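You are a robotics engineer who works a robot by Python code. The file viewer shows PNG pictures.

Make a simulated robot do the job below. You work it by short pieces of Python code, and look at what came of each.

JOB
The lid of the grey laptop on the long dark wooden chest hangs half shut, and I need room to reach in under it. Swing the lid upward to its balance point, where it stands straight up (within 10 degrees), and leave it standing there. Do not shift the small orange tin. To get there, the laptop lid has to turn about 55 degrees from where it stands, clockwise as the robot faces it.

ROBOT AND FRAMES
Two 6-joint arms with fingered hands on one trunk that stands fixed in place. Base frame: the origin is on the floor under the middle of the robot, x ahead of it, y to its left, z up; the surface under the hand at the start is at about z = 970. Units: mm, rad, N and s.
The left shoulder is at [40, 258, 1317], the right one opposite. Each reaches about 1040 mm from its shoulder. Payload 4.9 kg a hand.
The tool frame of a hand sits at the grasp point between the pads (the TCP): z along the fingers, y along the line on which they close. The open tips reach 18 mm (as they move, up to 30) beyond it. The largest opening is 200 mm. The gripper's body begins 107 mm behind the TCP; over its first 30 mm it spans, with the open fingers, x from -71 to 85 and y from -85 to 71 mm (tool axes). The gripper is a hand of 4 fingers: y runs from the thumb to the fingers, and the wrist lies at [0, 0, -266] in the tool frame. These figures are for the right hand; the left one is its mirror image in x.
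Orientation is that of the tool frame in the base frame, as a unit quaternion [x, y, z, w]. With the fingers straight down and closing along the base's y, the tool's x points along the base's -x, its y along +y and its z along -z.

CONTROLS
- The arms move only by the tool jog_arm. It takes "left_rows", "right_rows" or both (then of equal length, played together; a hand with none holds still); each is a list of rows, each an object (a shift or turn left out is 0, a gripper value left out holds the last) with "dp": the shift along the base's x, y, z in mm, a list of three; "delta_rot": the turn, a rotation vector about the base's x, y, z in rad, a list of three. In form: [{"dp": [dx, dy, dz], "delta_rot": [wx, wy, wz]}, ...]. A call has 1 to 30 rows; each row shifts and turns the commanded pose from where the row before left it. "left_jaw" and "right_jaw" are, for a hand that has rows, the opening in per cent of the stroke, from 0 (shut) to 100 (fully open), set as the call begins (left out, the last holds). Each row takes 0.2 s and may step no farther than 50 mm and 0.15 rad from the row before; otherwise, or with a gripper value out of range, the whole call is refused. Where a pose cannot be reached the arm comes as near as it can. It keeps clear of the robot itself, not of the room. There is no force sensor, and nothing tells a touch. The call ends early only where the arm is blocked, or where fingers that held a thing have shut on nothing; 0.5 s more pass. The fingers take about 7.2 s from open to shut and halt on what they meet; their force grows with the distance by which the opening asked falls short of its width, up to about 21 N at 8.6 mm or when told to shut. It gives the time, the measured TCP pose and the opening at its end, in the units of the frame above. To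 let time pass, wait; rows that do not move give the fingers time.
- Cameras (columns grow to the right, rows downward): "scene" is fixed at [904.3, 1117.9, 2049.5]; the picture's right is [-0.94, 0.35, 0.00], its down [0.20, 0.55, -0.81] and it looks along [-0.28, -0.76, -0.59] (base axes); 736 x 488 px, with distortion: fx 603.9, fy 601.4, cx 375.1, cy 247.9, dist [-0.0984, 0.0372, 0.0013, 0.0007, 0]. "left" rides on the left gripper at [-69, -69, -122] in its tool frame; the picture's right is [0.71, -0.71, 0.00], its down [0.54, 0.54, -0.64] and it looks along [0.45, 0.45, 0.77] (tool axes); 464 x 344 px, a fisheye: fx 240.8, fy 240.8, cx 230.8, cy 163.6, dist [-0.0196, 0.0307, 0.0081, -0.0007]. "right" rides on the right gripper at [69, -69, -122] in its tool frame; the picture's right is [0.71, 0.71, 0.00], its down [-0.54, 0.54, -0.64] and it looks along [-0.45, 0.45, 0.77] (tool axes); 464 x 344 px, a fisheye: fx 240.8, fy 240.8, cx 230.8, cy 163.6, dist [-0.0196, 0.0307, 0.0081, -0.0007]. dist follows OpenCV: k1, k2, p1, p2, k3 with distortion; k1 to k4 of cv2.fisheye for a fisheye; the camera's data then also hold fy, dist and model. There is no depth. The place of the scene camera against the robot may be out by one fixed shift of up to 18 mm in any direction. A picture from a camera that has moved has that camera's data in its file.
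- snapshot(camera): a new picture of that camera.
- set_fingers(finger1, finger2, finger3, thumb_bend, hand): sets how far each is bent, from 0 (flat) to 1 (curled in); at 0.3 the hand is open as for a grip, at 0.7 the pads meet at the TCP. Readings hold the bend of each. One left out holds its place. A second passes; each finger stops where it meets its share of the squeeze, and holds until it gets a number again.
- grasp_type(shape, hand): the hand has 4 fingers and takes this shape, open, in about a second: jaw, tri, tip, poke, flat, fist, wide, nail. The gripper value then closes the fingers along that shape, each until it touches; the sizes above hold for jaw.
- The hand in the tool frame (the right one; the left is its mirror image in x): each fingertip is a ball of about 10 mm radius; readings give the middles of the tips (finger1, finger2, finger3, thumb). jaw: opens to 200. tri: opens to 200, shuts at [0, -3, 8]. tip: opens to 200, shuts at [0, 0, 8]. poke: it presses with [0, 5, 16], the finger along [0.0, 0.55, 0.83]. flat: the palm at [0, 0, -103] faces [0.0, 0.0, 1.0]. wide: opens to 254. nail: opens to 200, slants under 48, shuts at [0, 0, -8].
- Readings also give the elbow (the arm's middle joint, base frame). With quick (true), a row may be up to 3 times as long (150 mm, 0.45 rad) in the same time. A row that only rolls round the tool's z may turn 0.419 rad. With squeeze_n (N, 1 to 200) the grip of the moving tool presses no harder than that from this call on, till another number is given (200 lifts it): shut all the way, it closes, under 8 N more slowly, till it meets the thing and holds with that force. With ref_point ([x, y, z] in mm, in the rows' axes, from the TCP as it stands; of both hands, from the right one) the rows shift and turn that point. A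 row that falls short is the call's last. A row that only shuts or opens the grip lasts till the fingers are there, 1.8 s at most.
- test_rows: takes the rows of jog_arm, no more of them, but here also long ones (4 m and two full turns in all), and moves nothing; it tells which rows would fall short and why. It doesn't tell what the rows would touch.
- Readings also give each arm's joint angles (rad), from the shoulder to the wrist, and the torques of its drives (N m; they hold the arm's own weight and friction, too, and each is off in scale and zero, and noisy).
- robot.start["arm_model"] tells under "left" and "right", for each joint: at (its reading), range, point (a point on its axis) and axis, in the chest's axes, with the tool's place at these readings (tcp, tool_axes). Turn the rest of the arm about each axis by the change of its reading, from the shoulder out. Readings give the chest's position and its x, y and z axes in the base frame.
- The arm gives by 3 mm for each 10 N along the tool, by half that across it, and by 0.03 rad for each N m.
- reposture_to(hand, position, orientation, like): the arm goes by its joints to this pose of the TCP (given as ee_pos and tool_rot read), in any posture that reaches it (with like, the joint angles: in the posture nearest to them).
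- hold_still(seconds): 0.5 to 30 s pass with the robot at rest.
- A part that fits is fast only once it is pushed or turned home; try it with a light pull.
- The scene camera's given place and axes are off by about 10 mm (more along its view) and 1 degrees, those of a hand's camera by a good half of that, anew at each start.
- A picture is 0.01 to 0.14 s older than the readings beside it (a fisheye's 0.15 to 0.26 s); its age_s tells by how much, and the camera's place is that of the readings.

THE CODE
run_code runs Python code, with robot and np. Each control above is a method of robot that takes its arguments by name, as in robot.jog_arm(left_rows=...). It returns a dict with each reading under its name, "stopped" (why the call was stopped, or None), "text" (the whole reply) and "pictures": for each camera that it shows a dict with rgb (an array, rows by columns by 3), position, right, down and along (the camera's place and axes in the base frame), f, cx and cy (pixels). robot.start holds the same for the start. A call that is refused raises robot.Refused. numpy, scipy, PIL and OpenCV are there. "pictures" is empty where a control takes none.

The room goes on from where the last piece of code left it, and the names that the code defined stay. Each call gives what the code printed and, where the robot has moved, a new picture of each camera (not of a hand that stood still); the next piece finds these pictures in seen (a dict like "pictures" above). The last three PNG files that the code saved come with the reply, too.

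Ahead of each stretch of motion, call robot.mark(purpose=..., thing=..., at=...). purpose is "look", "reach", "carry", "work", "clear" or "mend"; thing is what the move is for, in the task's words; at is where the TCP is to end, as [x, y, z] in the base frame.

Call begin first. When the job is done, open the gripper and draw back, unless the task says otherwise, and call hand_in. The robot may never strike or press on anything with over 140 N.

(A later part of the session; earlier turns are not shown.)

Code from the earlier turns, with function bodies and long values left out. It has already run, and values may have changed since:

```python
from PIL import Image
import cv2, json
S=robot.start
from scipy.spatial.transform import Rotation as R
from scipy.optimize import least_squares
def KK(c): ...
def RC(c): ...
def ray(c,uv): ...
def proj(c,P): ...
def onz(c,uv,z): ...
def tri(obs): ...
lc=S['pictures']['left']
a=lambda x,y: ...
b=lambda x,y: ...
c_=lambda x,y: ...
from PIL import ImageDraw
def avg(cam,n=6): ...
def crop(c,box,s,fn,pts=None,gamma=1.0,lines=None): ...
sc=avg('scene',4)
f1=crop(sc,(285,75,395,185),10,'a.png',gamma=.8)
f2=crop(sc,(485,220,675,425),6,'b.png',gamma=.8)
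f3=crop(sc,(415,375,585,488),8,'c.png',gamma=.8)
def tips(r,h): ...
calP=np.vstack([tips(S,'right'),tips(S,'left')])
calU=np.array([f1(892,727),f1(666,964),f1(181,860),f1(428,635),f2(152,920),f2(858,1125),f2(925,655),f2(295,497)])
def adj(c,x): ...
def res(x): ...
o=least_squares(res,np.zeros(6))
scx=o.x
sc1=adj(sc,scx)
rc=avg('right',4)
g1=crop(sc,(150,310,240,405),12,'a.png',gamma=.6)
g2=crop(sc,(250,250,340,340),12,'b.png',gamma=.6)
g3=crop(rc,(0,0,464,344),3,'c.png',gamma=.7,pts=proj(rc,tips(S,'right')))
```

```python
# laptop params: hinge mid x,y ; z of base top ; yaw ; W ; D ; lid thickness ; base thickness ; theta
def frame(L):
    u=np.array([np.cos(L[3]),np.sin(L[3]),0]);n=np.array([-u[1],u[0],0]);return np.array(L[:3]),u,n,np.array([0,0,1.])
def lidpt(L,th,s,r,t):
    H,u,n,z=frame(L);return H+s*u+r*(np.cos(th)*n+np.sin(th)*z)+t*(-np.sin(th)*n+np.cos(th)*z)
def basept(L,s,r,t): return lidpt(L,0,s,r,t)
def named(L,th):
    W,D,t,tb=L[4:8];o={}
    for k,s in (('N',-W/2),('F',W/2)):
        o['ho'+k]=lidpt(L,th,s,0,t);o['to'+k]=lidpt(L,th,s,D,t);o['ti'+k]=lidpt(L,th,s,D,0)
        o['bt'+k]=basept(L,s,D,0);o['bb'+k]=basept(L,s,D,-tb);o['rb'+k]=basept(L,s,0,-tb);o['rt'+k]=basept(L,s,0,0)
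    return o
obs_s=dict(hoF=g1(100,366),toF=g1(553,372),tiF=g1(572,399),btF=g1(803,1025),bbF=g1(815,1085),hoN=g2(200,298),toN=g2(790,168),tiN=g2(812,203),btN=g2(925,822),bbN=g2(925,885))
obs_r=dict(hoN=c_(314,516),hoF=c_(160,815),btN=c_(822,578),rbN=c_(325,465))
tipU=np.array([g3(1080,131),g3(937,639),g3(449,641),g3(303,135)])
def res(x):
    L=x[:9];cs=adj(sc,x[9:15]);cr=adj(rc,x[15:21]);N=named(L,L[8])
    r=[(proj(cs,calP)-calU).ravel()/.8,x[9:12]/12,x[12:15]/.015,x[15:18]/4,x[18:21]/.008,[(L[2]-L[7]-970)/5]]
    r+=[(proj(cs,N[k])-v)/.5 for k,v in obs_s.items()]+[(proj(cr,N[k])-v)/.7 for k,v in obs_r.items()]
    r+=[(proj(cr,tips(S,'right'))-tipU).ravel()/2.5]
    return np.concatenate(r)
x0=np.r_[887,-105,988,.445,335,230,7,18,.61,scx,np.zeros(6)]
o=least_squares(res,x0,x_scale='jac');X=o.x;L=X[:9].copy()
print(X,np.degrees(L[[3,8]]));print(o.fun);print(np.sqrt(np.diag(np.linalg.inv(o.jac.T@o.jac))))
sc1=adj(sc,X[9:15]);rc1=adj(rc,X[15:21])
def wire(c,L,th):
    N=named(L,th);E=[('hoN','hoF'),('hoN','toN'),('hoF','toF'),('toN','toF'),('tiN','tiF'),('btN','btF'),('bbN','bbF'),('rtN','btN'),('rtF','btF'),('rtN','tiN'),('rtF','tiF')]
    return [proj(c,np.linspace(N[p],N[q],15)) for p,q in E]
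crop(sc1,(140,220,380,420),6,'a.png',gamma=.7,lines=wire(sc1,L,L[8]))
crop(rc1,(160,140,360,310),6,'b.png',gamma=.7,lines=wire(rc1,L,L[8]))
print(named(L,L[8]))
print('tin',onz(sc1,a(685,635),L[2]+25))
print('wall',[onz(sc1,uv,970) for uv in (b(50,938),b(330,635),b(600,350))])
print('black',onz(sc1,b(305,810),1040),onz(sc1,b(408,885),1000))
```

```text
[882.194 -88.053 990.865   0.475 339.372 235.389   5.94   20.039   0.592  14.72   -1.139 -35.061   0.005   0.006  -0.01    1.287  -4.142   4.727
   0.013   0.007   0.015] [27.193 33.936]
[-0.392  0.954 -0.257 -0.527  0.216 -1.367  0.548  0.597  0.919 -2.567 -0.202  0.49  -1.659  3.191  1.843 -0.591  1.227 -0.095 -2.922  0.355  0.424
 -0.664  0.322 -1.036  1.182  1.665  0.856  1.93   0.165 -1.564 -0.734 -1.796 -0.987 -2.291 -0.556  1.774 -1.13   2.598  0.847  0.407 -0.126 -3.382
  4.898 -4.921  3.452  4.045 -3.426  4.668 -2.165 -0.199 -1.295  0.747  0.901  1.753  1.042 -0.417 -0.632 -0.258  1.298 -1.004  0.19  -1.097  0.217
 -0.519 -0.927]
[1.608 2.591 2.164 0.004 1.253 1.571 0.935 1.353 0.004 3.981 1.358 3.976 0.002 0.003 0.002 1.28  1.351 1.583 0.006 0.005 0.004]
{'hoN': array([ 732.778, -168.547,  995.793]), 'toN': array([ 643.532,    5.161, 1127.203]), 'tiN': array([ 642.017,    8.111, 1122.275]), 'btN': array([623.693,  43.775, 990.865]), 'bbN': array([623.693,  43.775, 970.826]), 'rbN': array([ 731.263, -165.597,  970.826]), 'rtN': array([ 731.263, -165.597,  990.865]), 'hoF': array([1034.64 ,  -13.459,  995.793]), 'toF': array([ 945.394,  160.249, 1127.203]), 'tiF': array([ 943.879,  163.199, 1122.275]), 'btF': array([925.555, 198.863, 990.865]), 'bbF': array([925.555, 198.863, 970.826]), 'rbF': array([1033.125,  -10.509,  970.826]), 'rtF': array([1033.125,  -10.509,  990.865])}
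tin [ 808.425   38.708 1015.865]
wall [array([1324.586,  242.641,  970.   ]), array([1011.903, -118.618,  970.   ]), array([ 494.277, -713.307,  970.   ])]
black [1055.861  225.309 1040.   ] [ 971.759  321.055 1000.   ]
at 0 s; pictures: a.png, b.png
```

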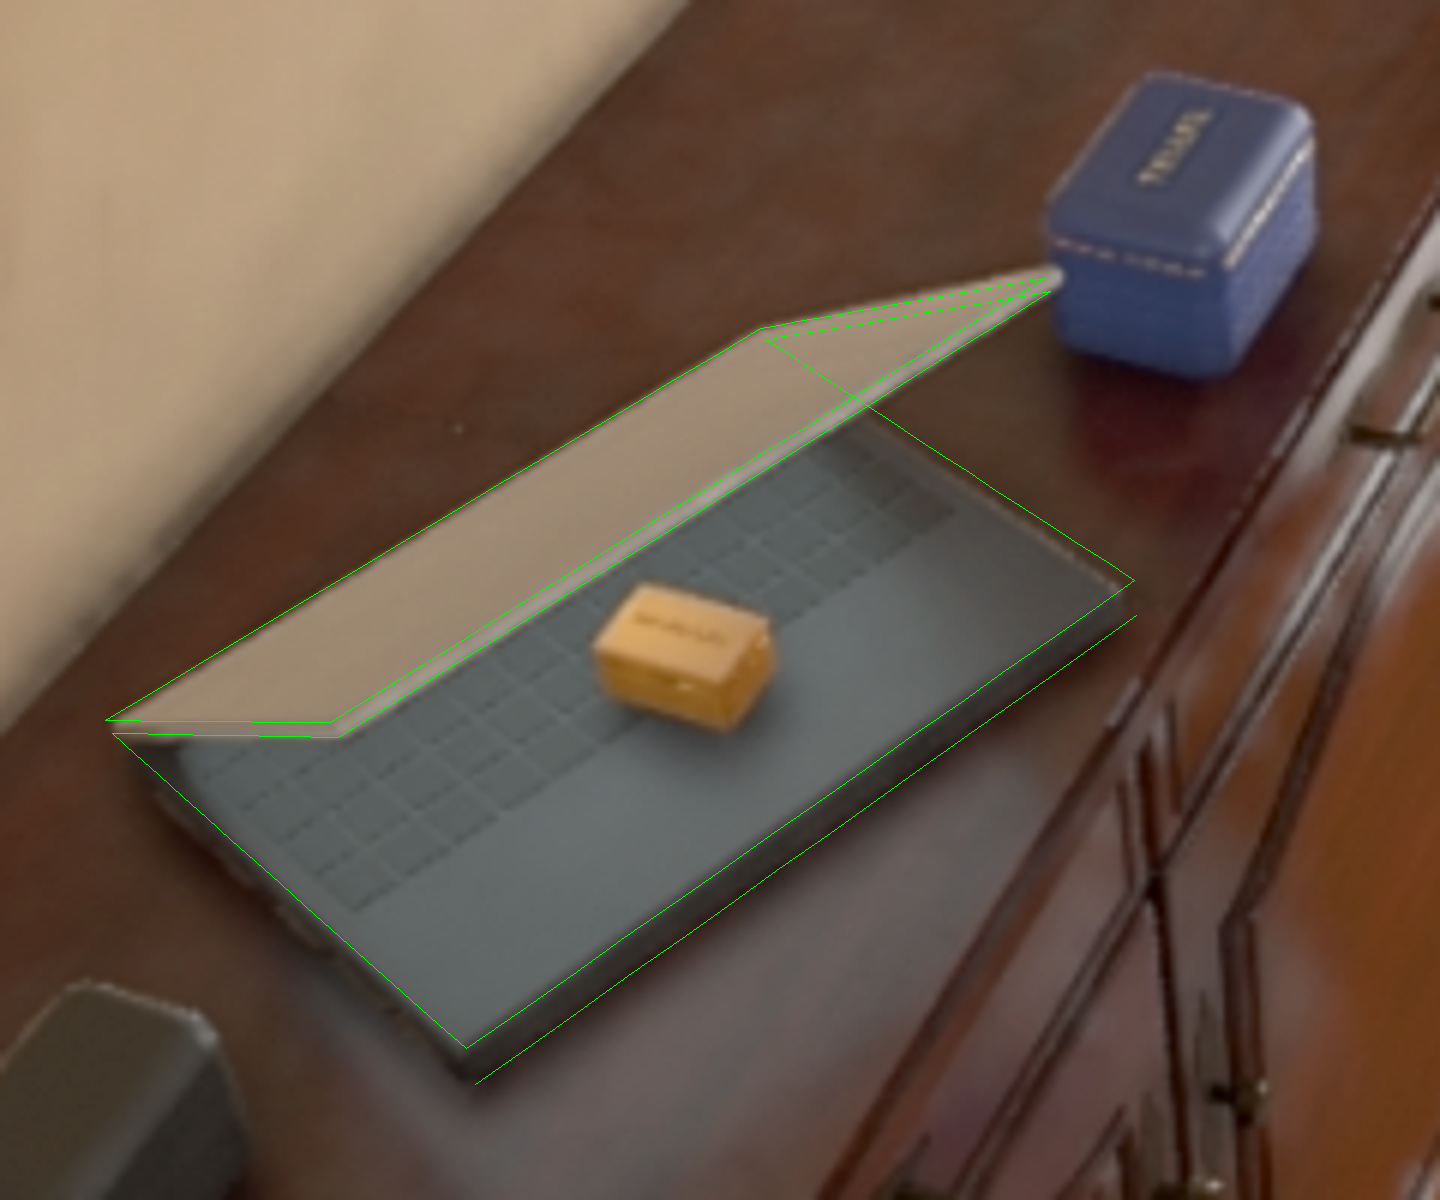

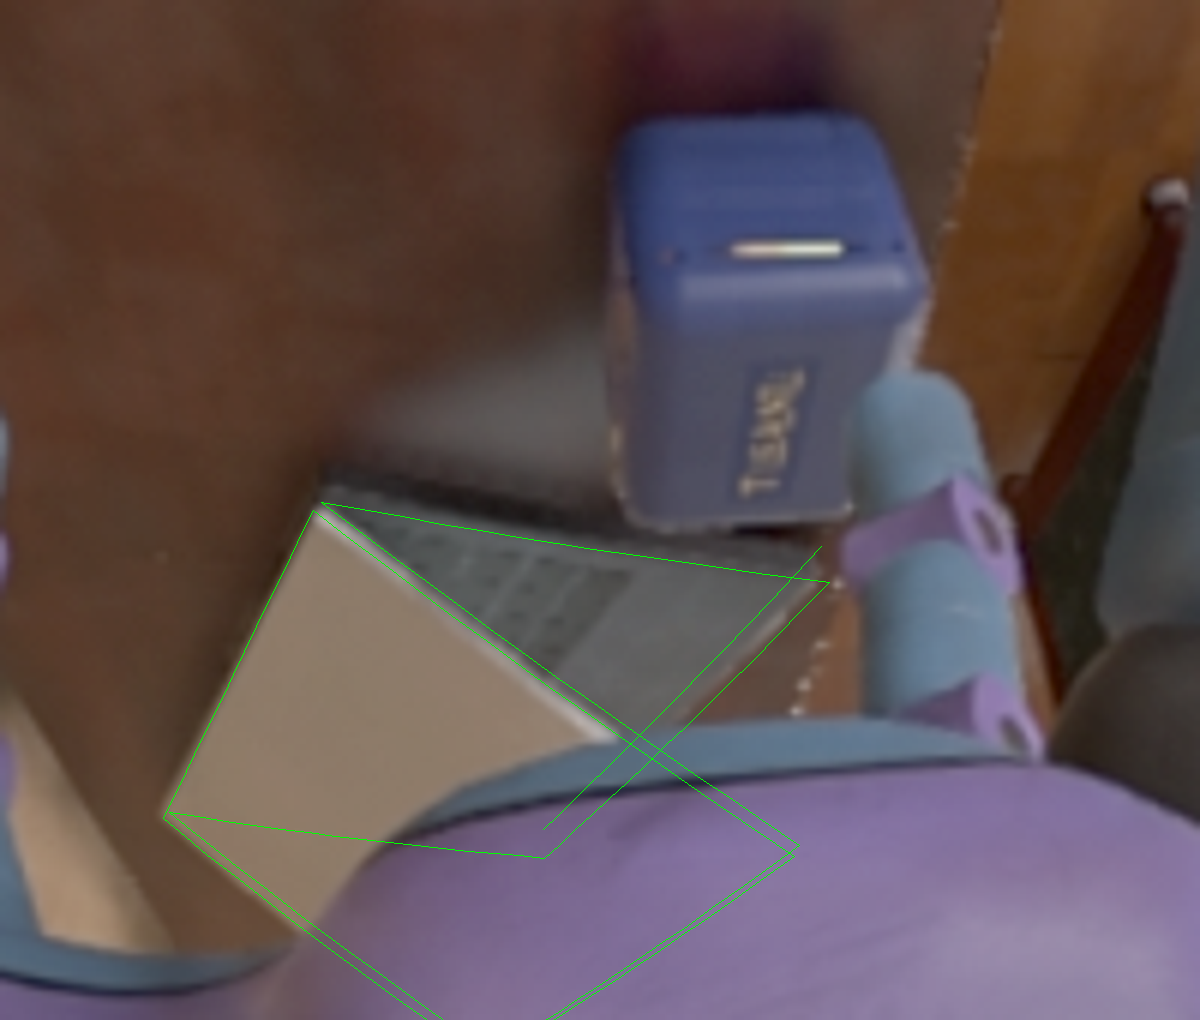

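```python
# L[9]=gap base top below lid's inner rear edge, L[10]=base front extra, L[11]=base rear offset
def named(L,th):
    W,D,t,tb=L[4:8];g,e,e2=L[9:12];o={}
    for k,s in (('N',-W/2),('F',W/2)):
        o['ho'+k]=lidpt(L,th,s,0,t);o['hi'+k]=lidpt(L,th,s,0,0);o['to'+k]=lidpt(L,th,s,D,t);o['ti'+k]=lidpt(L,th,s,D,0)
        o['bt'+k]=basept(L,s,D+e,-g);o['bb'+k]=basept(L,s,D+e,-g-tb);o['rb'+k]=basept(L,s,e2,-g-tb);o['rt'+k]=basept(L,s,e2,-g)
    return o
def wire(c,L,th):
    N=named(L,th);E=[('hoN','hoF'),('hoN','toN'),('hoF','toF'),('toN','toF'),('tiN','tiF'),('btN','btF'),('bbN','bbF'),('rtN','btN'),('rtF','btF'),('hiN','tiN'),('hiF','tiF')]
    return [proj(c,np.linspace(N[p],N[q],15)) for p,q in E]
obs_s['hiF']=g1(112,396)
def res(x):
    L=x[:12];cs=adj(sc,x[12:18]);cr=adj(rc,x[18:24]);N=named(L,L[8])
    r=[(proj(cs,calP)-calU).ravel()/.8,x[12:15]/12,x[15:18]/.015,x[18:21]/4,x[21:24]/.008,[(L[2]-L[7]-L[9]-970)/5],L[9:12]/8]
    r+=[(proj(cs,N[k])-v)/.5 for k,v in obs_s.items()]+[(proj(cr,N[k])-v)/.7 for k,v in obs_r.items()]
    r+=[(proj(cr,tips(S,'right'))-tipU).ravel()/2.5]
    return np.concatenate(r)
o=least_squares(res,np.r_[L[:9],5,0,0,scx,np.zeros(6)],x_scale='jac');X=o.x;L=X[:12].copy()
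print(X,np.degrees(L[[3,8]]));print(o.fun);print(np.sqrt(np.diag(np.linalg.inv(o.jac.T@o.jac))))
sc1=adj(sc,X[12:18]);rc1=adj(rc,X[18:24])
crop(sc1,(140,220,380,420),6,'a.png',gamma=.7,lines=wire(sc1,L,L[8]))
print(named(L,L[8]))
AM=S['arm_model']['left'];CH=np.array(S['chest position'])
def fk(q):
    Rm=np.eye(3);t=np.zeros(3);pts=[]
    for i in range(7):
        ax=np.array(AM['axis'][i]);p=np.array(AM['point'][i]);pts.append(Rm@p+t+CH)
        if not ax.any(): continue
        Ri=R.from_rotvec(ax/np.linalg.norm(ax)*(q[i]-AM['at'][i])).as_matrix()
        t=t+Rm@(p-Ri@p);Rm=Rm@Ri
    return Rm@AM['tcp']+t+CH,R.from_matrix(Rm@np.array(AM['tool_axes']).T),np.array(pts)
idx=[0,1,3,4,5,6];rg=np.array(AM['range'])[idx]
def ik(p,Ro,q0):
    def f(x):
        q=np.zeros(7);q[idx]=x;P,Q,_=fk(q);return np.r_[P-p,300*(Q*Ro.inv()).as_rotvec()]
    o=least_squares(f,np.clip(np.array(q0)[idx],rg[:,0]+1e-4,rg[:,1]-1e-4),bounds=(rg[:,0],rg[:,1]));q=np.zeros(7);q[idx]=o.x;return q,np.linalg.norm(o.fun)
def ori(yaw,pitch,roll=0):
    y,p=np.radians([yaw,pitch]);z=np.array([np.cos(y)*np.cos(p),np.sin(y)*np.cos(p),-np.sin(p)])
    d=np.array([0,0,-1.]);d-=z*(d@z);d/=np.linalg.norm(d)
    return R.from_matrix(np.c_[np.cross(d,z),d,z])*R.from_rotvec([0,0,np.radians(roll)])
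R0=R.from_quat(S['left_tool_rot']);P0=np.array(S['left_ee_pos'])
FT=np.array(S['left_fingertips'])
from scipy.spatial.transform import Slerp
for roll,fi in ((0,1),(90,2),(-90,0)):
    Ro=ori(-45,10,roll);print('roll',roll,'turn',np.degrees((Ro*R0.inv()).magnitude()),Ro.apply(FT[fi]))
    tip=lidpt(L,L[8],-40,L[5]+80,-40);p=tip-Ro.apply(FT[fi]);q=np.array(S['left_joint angles'])
    for s in np.linspace(0,1,6):
        q,e=ik(P0+(p-P0)*s,Slerp([0,1],R.concatenate([R0,Ro]))(s),q);print(q,round(e,1),fk(q)[2][3])
    for th in (35,55,75,92):
        p=lidpt(L,np.radians(th),-40,L[5]-20,-10)-Ro.apply(FT[fi]);q,e=ik(p,Ro,q);print(th,p,q,round(e,1),fk(q)[2][3])
```

```text
[888.093 -98.429 994.17    0.455 335.527 259.859   6.515  16.63    0.601   5.927 -26.77    0.744  -2.388  -3.786 -24.781   0.004  -0.021  -0.014
  -0.249  -2.45    4.581   0.006  -0.002  -0.   ] [26.061 34.451]
[-0.462 -0.233 -0.105 -0.571  0.253 -0.123  0.329  0.655  0.167 -0.484  0.123  0.398 -1.252  0.913  1.085 -0.766 -0.199 -0.315 -2.065  0.295 -1.398
 -0.927 -0.062 -0.612  1.145  0.768 -0.31  -0.01   0.323  0.741 -3.346  0.093  0.159  0.025  0.189 -1.323  0.084 -0.408 -0.782  1.372 -0.032  1.089
 -0.396  0.067  0.229  1.568 -0.966  0.577 -0.137 -0.803  0.756 -1.665  0.819 -0.353 -0.529 -0.122  0.22   0.551  0.434  0.588  0.138 -0.763  0.031
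  0.476  0.008  0.012 -0.135  0.151 -0.399 -0.456]
[1.678 2.766 2.324 0.004 1.246 2.964 0.897 1.506 0.004 1.794 2.325 2.126 4.068 1.36  4.059 0.002 0.004 0.002 1.289 1.373 1.581 0.006 0.005 0.004]
{'hoN': array([ 739.006, -175.443,  999.542]), 'hiN': array([ 737.387, -172.132,  994.17 ]), 'toN': array([ 644.865,   17.053, 1146.545]), 'tiN': array([ 643.246,   20.363, 1141.173]), 'btN': array([634.984,  37.258, 988.243]), 'bbN': array([634.984,  37.258, 971.613]), 'rbN': array([ 737.06 , -171.463,  971.613]), 'rtN': array([ 737.06 , -171.463,  988.243]), 'hoF': array([1040.419,  -28.036,  999.542]), 'hiF': array([1038.8  ,  -24.725,  994.17 ]), 'toF': array([ 946.278,  164.46 , 1146.545]), 'tiF': array([ 944.659,  167.77 , 1141.173]), 'btF': array([936.397, 184.665, 988.243]), 'bbF': array([936.397, 184.665, 971.613]), 'rbF': array([1038.473,  -24.056,  971.613]), 'rtF': array([1038.473,  -24.056,  988.243])}
roll 0 turn 89.84983707669926 [  -7.812    7.388 -109.903]
[ 0.015  2.282  0.     1.236 -1.706  2.264 -2.648] 0.0 [  68.632  540.449 1560.42 ]
[-0.012  2.286  0.     1.359 -1.236  1.968 -2.224] 0.0 [  75.1    539.616 1560.526]
[-0.036  2.27   0.     1.53  -0.811  1.552 -1.866] 0.0 [  81.017  543.389 1555.15 ]
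[-0.122  2.3    0.     1.71  -0.33   1.059 -1.707] 0.0 [ 102.405  536.099 1559.049]
[-0.32   2.488  0.     1.849  0.627  0.713 -2.165] 0.0 [ 163.776  484.596 1587.322]
[-0.494  2.566  0.     1.974  1.412  0.915 -2.906] 70.9 [ 216.879  461.045 1576.227]
35 [ 771.132   58.267 1233.459] [-0.535  2.566  0.     2.009  1.429  0.973 -3.001] 169.6 [ 227.2    461.045 1568.875]
55 [ 795.931    7.559 1294.819] [-0.428  2.566  0.     2.032  1.409  0.942 -2.91 ] 223.2 [ 199.245  461.045 1587.422]
75 [ 828.455  -58.944 1333.171] [-0.368  2.566  0.     2.052  1.397  0.94  -2.871] 296.1 [ 182.645  461.045 1596.541]
92 [ 859.259 -121.932 1344.135] [-0.351  2.566  0.     2.07   1.396  0.952 -2.876] 365.0 [ 177.853  461.045 1598.937]
roll 90 turn 89.81114045122551 [  -7.363    7.222 -109.168]
[ 0.015  2.282  0.     1.236 -1.706  2.264 -2.648] 0.0 [  68.632  540.449 1560.42 ]
[ 0.158  2.214  0.     1.538 -1.364  1.806 -2.289] 0.0 [  36.652  556.485 1542.382]
[ 0.195  2.146  0.     1.778 -1.132  1.32  -2.077] 0.0 [  32.285  570.939 1521.789]
[ 0.065  2.198  0.     1.943 -0.756  0.727 -2.095] 0.0 [  58.018  559.859 1537.097]
[-0.12   2.33   0.     2.044  0.338  0.314 -3.002] 35.6 [ 102.838  528.486 1567.4  ]
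[-0.072  1.732  0.     2.245 -0.103  0.055 -3.002] 152.5 [  76.49   626.161 1373.536]
35 [ 770.684   58.433 1232.724] [-0.536  2.566  0.     2.01  -1.195 -0.973 -0.914] 169.3 [ 227.438  461.045 1568.698]
55 [ 795.483    7.724 1294.083] [-0.429  2.566  0.     2.032 -1.233 -0.942 -0.842] 222.8 [ 199.459  461.045 1587.296]
75 [ 828.006  -58.778 1332.435] [-0.369  2.566  0.     2.053 -1.246 -0.94  -0.804] 295.8 [ 182.836  461.045 1596.443]
92 [ 858.811 -121.766 1343.4  ] [-0.351  2.566  0.     2.07  -1.24  -0.952 -0.802] 364.7 [ 178.029  461.045 1598.851]
roll -90 turn 145.9201091563899 [  -7.642    8.066 -109.637]
[ 0.015  2.282  0.     1.236 -1.706  2.264 -2.648] 0.0 [  68.632  540.449 1560.42 ]
[-0.242  2.388  0.     1.142 -1.238  2.265 -2.251] 0.0 [ 136.667  513.079 1572.669]
[-0.359  2.409  0.     1.211 -0.707  2.029 -1.705] 0.0 [ 167.585  507.27  1564.68 ]
[-0.392  2.406  0.     1.431 -0.152  1.557 -1.192] 0.0 [ 175.489  508.321 1559.364]
[-0.452  2.496  0.     1.697  0.562  1.064 -1.024] 0.0 [ 199.212  482.4   1570.034]
[-0.494  2.566  0.     1.975  1.413  0.915 -1.336] 71.3 [ 216.846  461.045 1576.25 ]
35 [ 770.962   57.589 1233.193] [-0.535  2.566  0.     2.01   1.429  0.973 -1.431] 170.0 [ 227.171  461.045 1568.896]
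55 [ 795.761    6.88  1294.552] [-0.428  2.566  0.     2.033  1.41   0.942 -1.341] 223.6 [ 199.221  461.045 1587.436]
75 [ 828.285  -59.622 1332.905] [-0.368  2.566  0.     2.053  1.398  0.94  -1.301] 296.6 [ 182.619  461.045 1596.554]
92 [ 859.089 -122.61  1343.869] [-0.351  2.566  0.     2.071  1.397  0.952 -1.306] 365.5 [ 177.832  461.045 1598.948]
at 0 s; pictures: a.png
```

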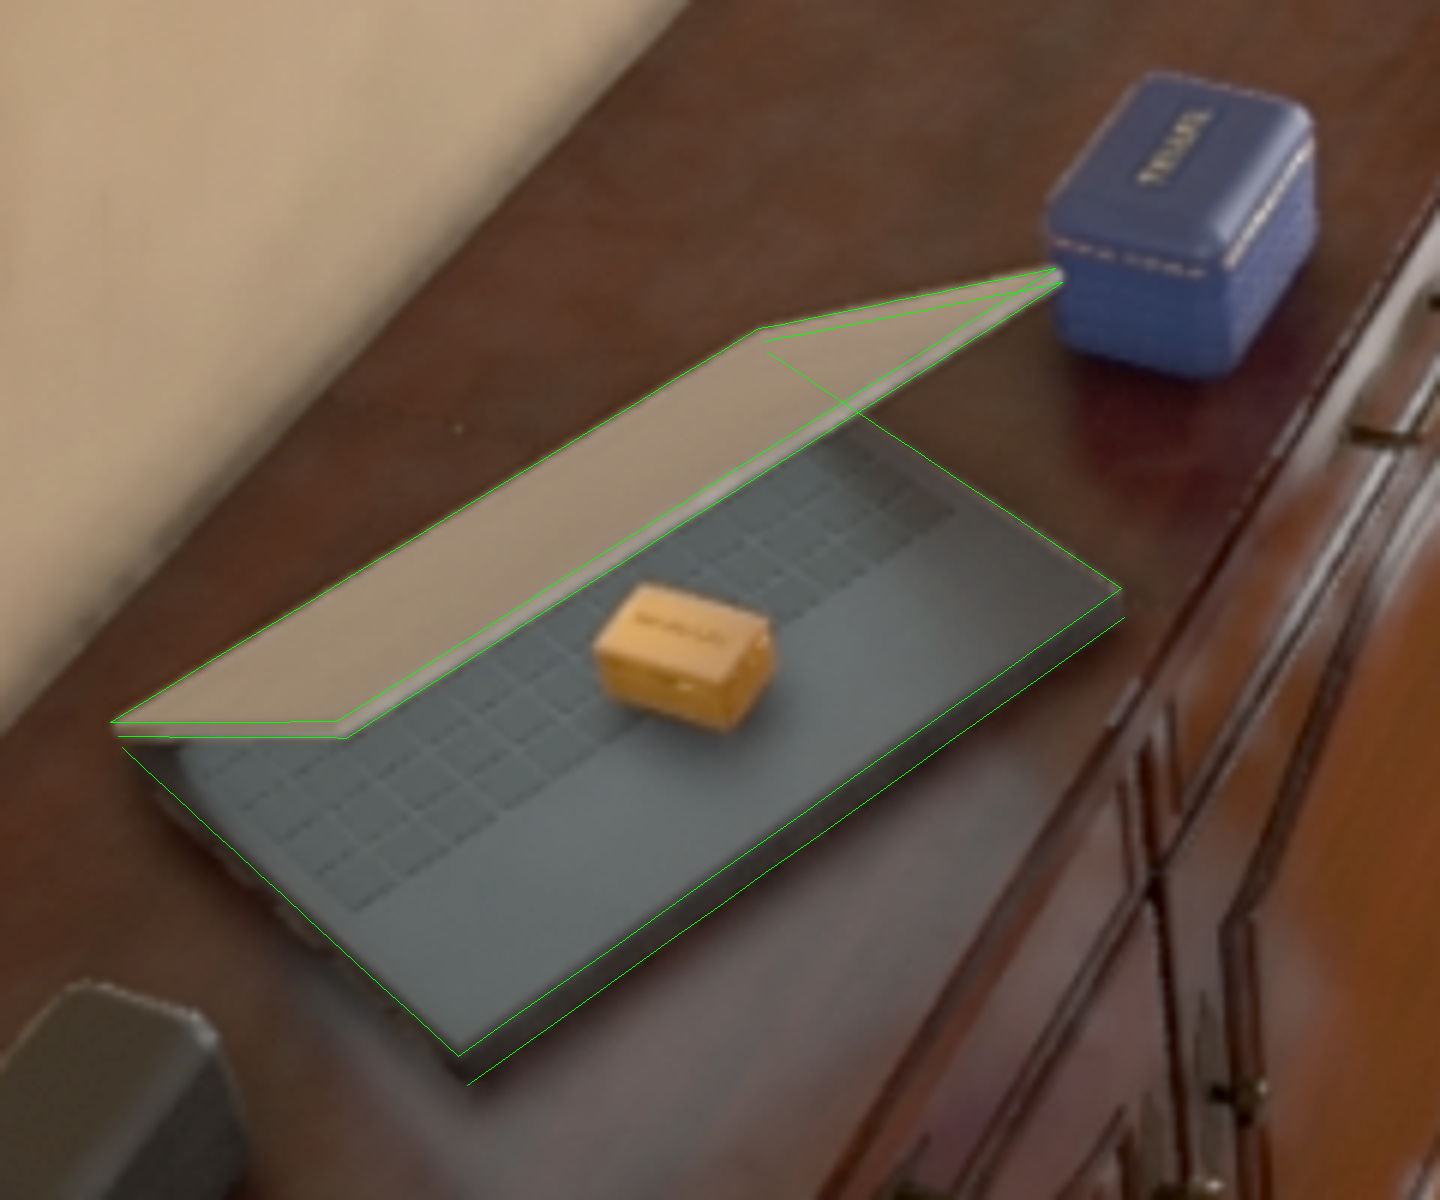

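```python
rng=np.random.default_rng(0)
def allik(p,Ro,n=30):
    out=[]
    for i in range(n):
        q0=np.zeros(7);q0[idx]=rng.uniform(rg[:,0],rg[:,1]);q,e=ik(p,Ro,q0)
        if e<.5 and not any(np.abs(q-w).max()<.02 for w in out): out.append(q)
    return out
for yaw,pitch,roll,fi in ((-45,10,0,1),(-45,10,90,2),(-55,10,0,1)):
    Ro=ori(yaw,pitch,roll);print('==',yaw,pitch,roll)
    H,u,n,zz=frame(L)
    tip=lidpt(L,L[8],-40,L[5]-22,-30)-200*Ro.apply([0,0,1]);p=tip-Ro.apply(FT[fi]);print(p)
    for q in allik(p,Ro):
        print('pre',q,fk(q)[2][3])
        for th in (30,55,75,92):
            p=lidpt(L,np.radians(th),-40,L[5]-22,-10)-Ro.apply(FT[fi]);q,e=ik(p,Ro,q);print('  ',th,p,q,round(e,1),fk(q)[2][3])
```

```text
== -45 10 0
[ 627.073  207.327 1248.622]
pre [ 0.259  0.827  0.     2.15  -1.979  0.963 -0.56 ] [ 135.793  532.427 1080.415]
   30 [ 767.277   66.15  1214.343] [ 0.56  -0.02   0.     1.747 -2.687  1.374 -1.   ] 0.0 [ 265.439  250.397 1017.585]
   55 [ 796.435    6.528 1293.18 ] [ 0.756 -0.164  0.     1.625 -2.862  1.437 -0.972] 4.1 [ 315.955  196.761 1070.982]
   75 [ 828.682  -59.409 1331.239] [ 0.907 -0.256  0.     1.406 -2.862  1.333 -0.97 ] 18.2 [ 343.998  163.349 1119.592]
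   92 [ 859.228 -121.869 1342.137] [ 1.031 -0.334  0.     1.174 -2.862  1.182 -0.944] 19.1 [ 358.745  135.433 1163.189]
pre [-0.365  2.314  0.     2.15   1.421  0.655 -2.979] [ 160.365  532.554 1540.434]
   30 [ 767.277   66.15  1214.343] [-0.567  2.566  0.     1.995  1.417  0.981 -3.002] 162.3 [ 235.146  461.045 1562.771]
   55 [ 796.435    6.528 1293.18 ] [-0.431  2.566  0.     2.032  1.41   0.943 -2.914] 224.3 [ 199.909  461.045 1587.029]
   75 [ 828.682  -59.409 1331.239] [-0.371  2.566  0.     2.052  1.398  0.941 -2.874] 296.6 [ 183.408  461.045 1596.15 ]
   92 [ 859.228 -121.869 1342.137] [-0.354  2.566  0.     2.07   1.397  0.953 -2.879] 364.9 [ 178.605  461.045 1598.568]
pre [-0.365  2.315  0.     2.15  -1.383 -0.655  0.499] [ 160.412  532.425 1540.566]
   30 [ 767.277   66.15  1214.343] [-0.569  2.566  0.     2.003 -1.182 -0.987  0.636] 162.3 [ 235.825  461.045 1562.23 ]
   55 [ 796.435    6.528 1293.18 ] [-0.43   2.566  0.     2.032 -1.232 -0.943  0.727] 224.3 [ 199.875  461.045 1587.05 ]
   75 [ 828.682  -59.409 1331.239] [-0.37   2.566  0.     2.052 -1.245 -0.941  0.765] 296.6 [ 183.368  461.045 1596.17 ]
   92 [ 859.228 -121.869 1342.137] [-0.353  2.566  0.     2.07  -1.239 -0.953  0.768] 364.9 [ 178.564  461.045 1598.588]
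== -45 10 90
[ 626.624  207.493 1247.886]
pre [-0.366  2.311  0.     2.151 -1.385 -0.653 -1.074] [ 160.177  533.327 1539.585]
   30 [ 766.829   66.316 1213.607] [-0.57   2.566  0.     2.003 -1.182 -0.988 -0.936] 161.9 [ 236.111  461.045 1562.002]
   55 [ 795.987    6.694 1292.445] [-0.431  2.566  0.     2.033 -1.231 -0.943 -0.845] 223.9 [ 200.125  461.045 1586.901]
   75 [ 828.234  -59.243 1330.504] [-0.371  2.566  0.     2.053 -1.244 -0.941 -0.807] 296.2 [ 183.592  461.045 1596.055]
   92 [ 858.78  -121.703 1341.401] [-0.354  2.566  0.     2.07  -1.239 -0.953 -0.804] 364.5 [ 178.776  461.045 1598.483]
pre [ 0.255  0.83   0.     2.151  1.675 -0.958  1.519] [ 134.737  533.21  1080.899]
   30 [ 766.829   66.316 1213.607] [ 0.558 -0.019  0.     1.749  1.234 -1.373  1.348] 0.0 [ 264.788  250.527 1017.09 ]
   55 [ 795.987    6.694 1292.445] [ 0.754 -0.175  0.     1.634  1.083 -1.447  1.435] 0.0 [ 314.894  192.952 1070.766]
   75 [ 828.234  -59.243 1330.504] [ 0.897 -0.295  0.     1.45   0.935 -1.374  1.414] 0.0 [ 338.982  149.203 1119.193]
   92 [ 858.78  -121.703 1341.401] [ 1.011 -0.371  0.     1.233  0.821 -1.224  1.354] 0.0 [ 351.537  122.389 1159.358]
pre [ 0.255  0.831  0.     2.151 -1.975  0.958 -2.13 ] [ 134.713  533.329 1081.029]
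   30 [ 766.829   66.316 1213.607] [ 0.558 -0.019  0.     1.749 -2.686  1.373 -2.571] 0.0 [ 264.794  250.624 1017.092]
   55 [ 795.987    6.694 1292.445] [ 0.754 -0.164  0.     1.627 -2.862  1.437 -2.543] 4.1 [ 315.393  196.784 1070.345]
   75 [ 828.234  -59.243 1330.504] [ 0.904 -0.256  0.     1.408 -2.862  1.334 -2.541] 18.2 [ 343.504  163.339 1118.834]
   92 [ 858.78  -121.703 1341.401] [ 1.028 -0.334  0.     1.176 -2.862  1.183 -2.516] 19.2 [ 358.313  135.397 1162.32 ]
pre [-0.366  2.31   0.     2.151  1.421  0.653  1.731] [ 160.129  533.455 1539.452]
   30 [ 766.829   66.316 1213.607] [-0.571  2.566  0.     2.003  1.434  0.988  1.679] 161.9 [ 236.142  461.045 1561.977]
   55 [ 795.987    6.694 1292.445] [-0.431  2.566  0.     2.033  1.411  0.944  1.797] 223.9 [ 200.15   461.045 1586.886]
   75 [ 828.234  -59.243 1330.504] [-0.371  2.566  0.     2.053  1.399  0.941  1.837] 296.1 [ 183.619  461.045 1596.041]
   92 [ 858.78  -121.703 1341.401] [-0.354  2.566  0.     2.07   1.397  0.953  1.832] 364.4 [ 178.805  461.045 1598.469]
== -55 10 0
[ 651.972  228.152 1248.622]
pre [ 0.395  0.751  0.     1.913 -1.776  1.202 -0.961] [ 174.599  512.564 1077.181]
   30 [ 765.876   64.906 1214.343] [ 0.633  0.055  0.     1.62  -2.484  1.462 -1.159] 0.0 [ 286.228  278.504 1035.176]
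   55 [ 795.034    5.284 1293.18 ] [ 0.825 -0.089  0.     1.509 -2.671  1.514 -1.105] 0.0 [ 334.733  224.711 1088.097]
   75 [ 827.281  -60.653 1331.239] [ 0.971 -0.209  0.     1.322 -2.756  1.441 -1.083] 0.0 [ 359.373  180.521 1137.293]
   92 [ 857.827 -123.113 1342.137] [ 1.092 -0.289  0.     1.096 -2.753  1.295 -1.07 ] 0.0 [ 372.098  151.404 1180.682]
pre [-0.488  2.39   0.     1.913  0.972  0.92  -2.687] [ 196.208  512.645 1541.757]
   30 [ 765.876   64.906 1214.343] [-0.597  2.566  0.     1.939  1.246  1.055 -2.942] 161.7 [ 242.514  461.045 1556.739]
   55 [ 795.034    5.284 1293.18 ] [-0.456  2.566  0.     1.981  1.246  1.014 -2.842] 223.4 [ 206.812  461.045 1582.818]
   75 [ 827.281  -60.653 1331.239] [-0.392  2.566  0.     2.011  1.258  1.006 -2.816] 295.5 [ 189.498  461.045 1592.934]
   92 [ 857.827 -123.113 1342.137] [-0.372  2.566  0.     2.036  1.273  1.009 -2.83 ] 363.7 [ 183.754  461.045 1595.972]
pre [ 0.395  0.751  0.     1.913  2.026 -1.202  2.841] [ 174.614  512.492 1077.113]
   30 [ 765.876   64.906 1214.343] [ 0.633  0.055  0.     1.62   1.501 -1.462  2.826] 0.0 [ 286.225  278.417 1035.167]
   55 [ 795.034    5.284 1293.18 ] [ 0.825 -0.089  0.     1.509  1.353 -1.514  2.919] 0.0 [ 334.723  224.636 1088.095]
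   75 [ 827.281  -60.653 1331.239] [ 0.971 -0.209  0.     1.322  1.213 -1.441  2.886] 0.0 [ 359.358  180.459 1137.294]
   92 [ 857.827 -123.113 1342.137] [ 1.092 -0.289  0.     1.096  1.112 -1.295  2.795] 0.0 [ 372.082  151.35  1180.683]
pre [-0.488  2.39   0.     1.913 -1.684 -0.92   0.94 ] [ 196.243  512.551 1541.838]
   30 [ 765.876   64.906 1214.343] [-0.597  2.566  0.     1.939 -1.329 -1.055  0.766] 161.8 [ 242.489  461.045 1556.76 ]
   55 [ 795.034    5.284 1293.18 ] [-0.456  2.566  0.     1.981 -1.353 -1.014  0.842] 223.5 [ 206.785  461.045 1582.835]
   75 [ 827.281  -60.653 1331.239] [-0.392  2.566  0.     2.011 -1.347 -1.006  0.862] 295.6 [ 189.455  461.045 1592.957]
   92 [ 857.827 -123.113 1342.137] [-0.372  2.566  0.     2.036 -1.33  -1.009  0.851] 363.8 [ 183.715  461.045 1595.992]
at 0 s; pictures: none, as the robot has not moved
```

```python
# finger shape from the scene picture (right hand finger3 lies in plane y=-406)
for uv in [f1(325,465),f1(222,652),f1(187,783),f1(181,860)]:
    d=ray(sc1,uv);P=sc1['position']+d*(-406.1-sc1['position'][1])/d[1];print(P[0]-444.1,1200.4-P[2])
Ro=ori(-60,6);s0=-30
under=lidpt(L,L[8],s0,L[5]-24,-26)
pre_tip=under+130*n+np.array([0,0,15])
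pre=pre_tip-Ro.apply(FT[1]);print(under,pre_tip,pre)
qpre,e=ik(pre,Ro,[.45,.6,0,1.8,-1.9,1.3,-1.]);print(qpre,e)
q=qpre
for th in (30,45,60,75,90,95):
    p=lidpt(L,np.radians(th),s0,L[5]-24,-10)-Ro.apply(FT[1]);q,e=ik(p,Ro,q);print('  ',th,p,q,round(e,1),fk(q)[2][3])
q0=np.array(S['left_joint angles'])
for s in np.linspace(0,1,9):
    P,Q,pts=fk(q0+(qpre-q0)*s);print(P,(Q.apply(FT)+P)[:,2].min().round(),pts[3])
def handcam(P,Q):
    c=dict(lc);M=(Q*R0.inv());c['position']=P+M.apply(lc['position']-P0)
    for k in('right','down','along'):c[k]=M.apply(lc[k])
    return c
cc=handcam(pre,Ro)
crop(cc,(0,0,464,344),2,'a.png',lines=wire(cc,L,L[8]))
```

```text
57.76795220235334 -107.6235408050552
92.11042889583996 -56.19336768262883
105.85668181070639 -17.213101737361285
109.80667667310968 7.004273508169717
[ 769.236   76.321 1106.156] [ 712.123  193.104 1121.156] [ 713.91   190.608 1231.542]
[ 0.552  0.452  0.     1.661 -1.941  1.407 -1.22 ] 4.3871207010975754e-13
   30 [ 770.997   73.879 1213.825] [ 0.659  0.105  0.     1.514 -2.284  1.444 -1.283] 0.0 [ 292.637  296.93  1042.942]
   45 [ 786.554   42.068 1264.262] [ 0.768  0.029  0.     1.473 -2.393  1.474 -1.228] 0.0 [ 322.176  268.797 1070.724]
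   60 [ 807.316   -0.385 1303.815] [ 0.879 -0.061  0.     1.38  -2.488  1.468 -1.201] 0.0 [ 347.286  235.02  1103.972]
   75 [ 831.868  -50.589 1329.79 ] [ 0.988 -0.149  0.     1.238 -2.544  1.409 -1.193] 0.0 [ 365.58   202.246 1140.46 ]
   90 [ 858.537 -105.121 1340.414] [ 1.098 -0.224  0.     1.04  -2.542  1.295 -1.204] 0.0 [ 378.266  174.801 1179.615]
   95 [ 867.585 -123.622 1340.388] [ 1.137 -0.245  0.     0.96  -2.525  1.246 -1.214] 0.0 [ 381.723  167.195 1193.794]
[ 431.894  661.617 1404.356] 1396.0 [  68.138  540.751 1560.129]
[ 444.416  680.492 1324.041] 1302.0 [  57.682  588.527 1491.295]
[ 471.638  670.474 1246.158] 1209.0 [  57.872  619.095 1413.574]
[ 511.579  632.57  1179.921] 1127.0 [  69.522  630.865 1332.266]
[ 560.109  569.821 1133.531] 1064.0 [  92.168  623.225 1252.862]
[ 611.399  487.174 1113.312] 1029.0 [ 124.096  596.572 1180.614]
[ 658.619  391.194 1122.992] 1026.0 [ 162.481  552.294 1120.128]
[ 694.823  289.594 1163.241] 1057.0 [ 203.634  492.692 1075.013]
[ 713.91   190.608 1231.542] 1121.0 [ 243.33   420.87  1047.608]
at 0 s; pictures: a.png
```

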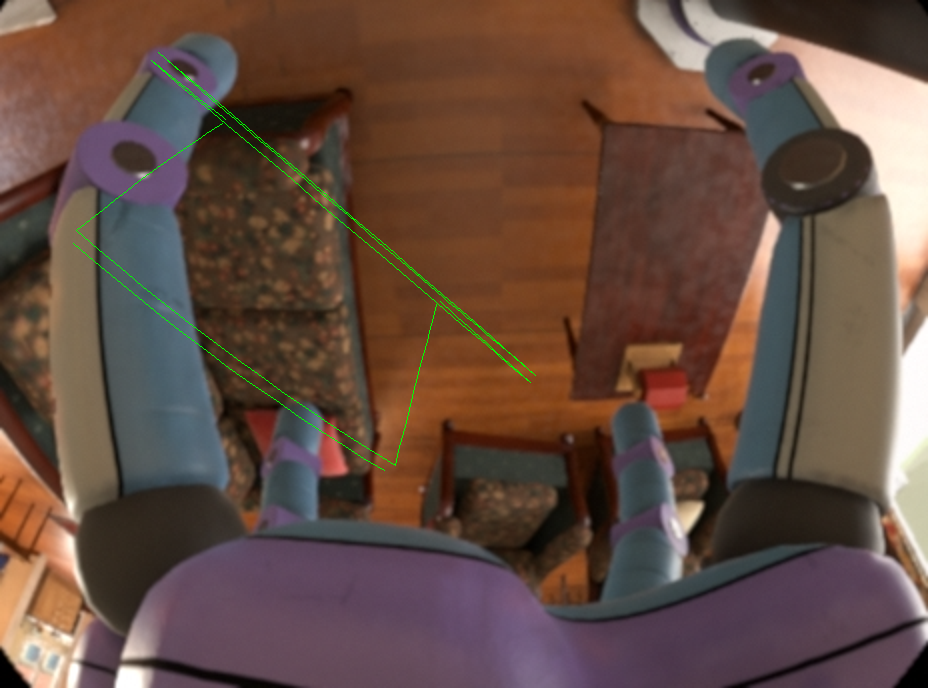

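```python
for P,(yw,pt) in [((660,300,1225),(-60,6)),((640,350,1235),(-60,6)),((640,380,1240),(-58,10)),((660,400,1240),(-55,10)),((680,360,1230),(-58,8)),((680,330,1222),(-60,6)),((660,330,1225),(-60,20)),((700,300,1222),(-60,12))]:
    q,e=ik(np.array(P),ori(yw,pt),qpre)
    tr=np.array([fk(q0+(q-q0)*s)[0] for s in np.linspace(0,1,21)])
    d=(np.array(P)-P0);d/=np.linalg.norm(d)
    print(P,yw,pt,q,round(e,2),'sink',round(P[2]-tr[:,2].min()),'dev',np.linalg.norm(np.cross(tr-P0,d),axis=1).max().round())
```

```text
(660, 300, 1225) -60 6 [ 0.373  0.852  0.     1.686 -1.433  1.265 -1.339] 0.0 sink 63 dev 158.0
(640, 350, 1235) -60 6 [ 0.298  1.039  0.     1.655 -1.185  1.238 -1.451] 0.0 sink 44 dev 126.0
(640, 380, 1240) -58 10 [ 0.303  1.12   0.     1.63  -1.189  1.256 -1.43 ] 0.0 sink 35 dev 114.0
(660, 400, 1240) -55 10 [ 0.354  1.078  0.     1.574 -1.266  1.272 -1.406] 0.0 sink 34 dev 116.0
(680, 360, 1230) -58 8 [ 0.451  0.891  0.     1.54  -1.455  1.372 -1.411] 0.0 sink 45 dev 139.0
(680, 330, 1222) -60 6 [ 0.445  0.824  0.     1.56  -1.475  1.371 -1.423] 0.0 sink 52 dev 150.0
(660, 330, 1225) -60 20 [ 0.512  0.871  0.     1.643 -1.752  1.555 -1.278] 0.0 sink 50 dev 149.0
(700, 300, 1222) -60 12 [ 0.556  0.707  0.     1.557 -1.77   1.501 -1.334] 0.0 sink 65 dev 171.0
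at 0 s; pictures: none, as the robot has not moved
```

```python
P1=np.array([648.,350,1233]);q1,e=ik(P1,Ro,qpre);print(q1,e)
robot.mark(purpose="reach",thing="lid of the grey laptop",at=P1.tolist())
r1=robot.reposture_to(hand='left',position=P1.tolist(),orientation=Ro.as_quat().tolist(),like=q1.tolist())
print(r1['text'])
```

```text
[ 0.334  0.995  0.     1.629 -1.249  1.276 -1.445] 1.181247001454078e-12
time_s: 4.4
left_ee_pos: [647.9, 349.9, 1233.6]
left_tool_rot: [-0.191, 0.718, -0.646, 0.174]
left_grip_width: 199.9
left_shape: jaw
left_bend: [0.3, 0.3, 0.3, 0.3]
left_fingertips: [[-109.9, -0.3, 8.1], [0.3, 110.1, 8.5], [109.3, -0.1, 8.8], [0.0, -110.1, 7.3]]
left_joint angles: [-0.567, 2.149, 0.0, 1.63, 0.469, 1.216, -2.548]
left_joint torques: [19.45, 16.68, -1.12, -6.67, 1.19, 1.42, 0.06]
left_elbow: [176.0, 572.4, 1471.9]
right_ee_pos: [444.1, -406.1, 1200.4]
right_tool_rot: [0.0, 1.0, 0.0, 0.001]
right_grip_width: 199.9
right_shape: jaw
right_bend: [0.3, 0.3, 0.3, 0.3]
right_fingertips: [[108.9, 0.3, 7.8], [0.1, 109.4, 7.8], [-109.1, -0.3, 7.2], [0.3, -110.0, 8.6]]
right_joint angles: [-0.024, 2.395, 0.0, 2.054, -1.223, 1.421, 1.511]
right_joint torques: [18.3, 18.72, -0.18, -8.17, -0.11, 0.06, -0.11]
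right_elbow: [78.3, -511.0, 1589.4]
chest position: [-0.5, -0.3, 1316.3]
chest axes: [[1.0, 0.0, 0.0], [0.0, 1.0, 0.0], [0.0, 0.0, 1.0]]
at 4 s; pictures: scene, left
```

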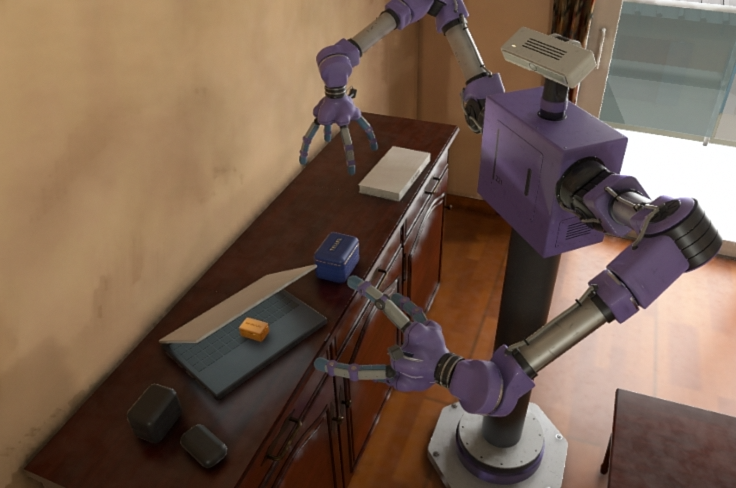

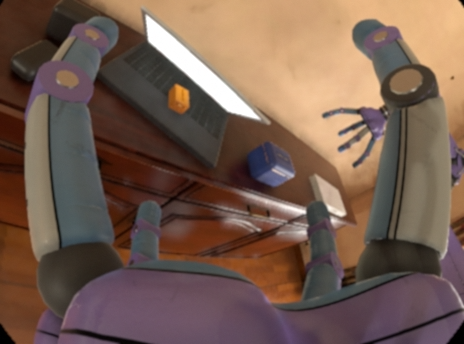

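```python
lc2=avg('left',4);sc2=avg('scene',4)
h1=crop(lc2,(85,0,295,185),6,'a.png',gamma=.7,lines=None)
h2=crop(adj(sc2,X[12:18]),(300,260,460,400),8,'b.png',gamma=.7,pts=proj(sc1,tips(r1,'left')))
h3=crop(lc2,(0,0,464,344),3,'c.png',gamma=.7,lines=wire(lc2,L,L[8]),pts=proj(lc2,np.vstack([tips(r1,'left'),tips(r1,'right')])))
Pc=np.array(r1['left_ee_pos'])
t=robot.test_rows(left_rows=[{'dp':(pre-Pc).tolist()}]);print(t['text'])
pend=lidpt(L,np.pi/2,s0,L[5]-24,-10)-Ro.apply(FT[1])
t=robot.test_rows(left_rows=[{'dp':(pend-Pc).tolist()}]);print(t)
```

```text
left hand would fall short: row 1 (row 1: joint 2 at its end (1 is at the shoulder); short by 42.0 mm and 0.0 rad; another posture of the arm reaches the last pose)
left fingertips at the last pose, as now bent (base frame): [[813.0, 239.0, 1230.0], [712.0, 194.0, 1121.0], [623.0, 129.0, 1230.0], [724.0, 174.0, 1339.0]]
{'stopped': None, 'text': 'left hand would fall short: row 1 (row 1: joint 2 at its end (1 is at the shoulder); short by 378.0 mm and 0.0 rad; another posture of the arm reaches the last pose)\nleft fingertips at the last pose, as now bent (base frame): [[958.0, -57.0, 1339.0], [857.0, -102.0, 1230.0], [767.0, -167.0, 1339.0], [868.0, -122.0, 1448.0]]', 'left hand would fall short': 'row 1 (row 1: joint 2 at its end (1 is at the shoulder); short by 378.0 mm and 0.0 rad; another posture of the arm reaches the last pose)', 'left fingertips at the last pose, as now bent (base frame)': [[958.0, -57.0, 1339.0], [857.0, -102.0, 1230.0], [767.0, -167.0, 1339.0], [868.0, -122.0, 1448.0]], 'pictures': {}}
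at 4 s; pictures: scene, a.png, b.png, c.png
```

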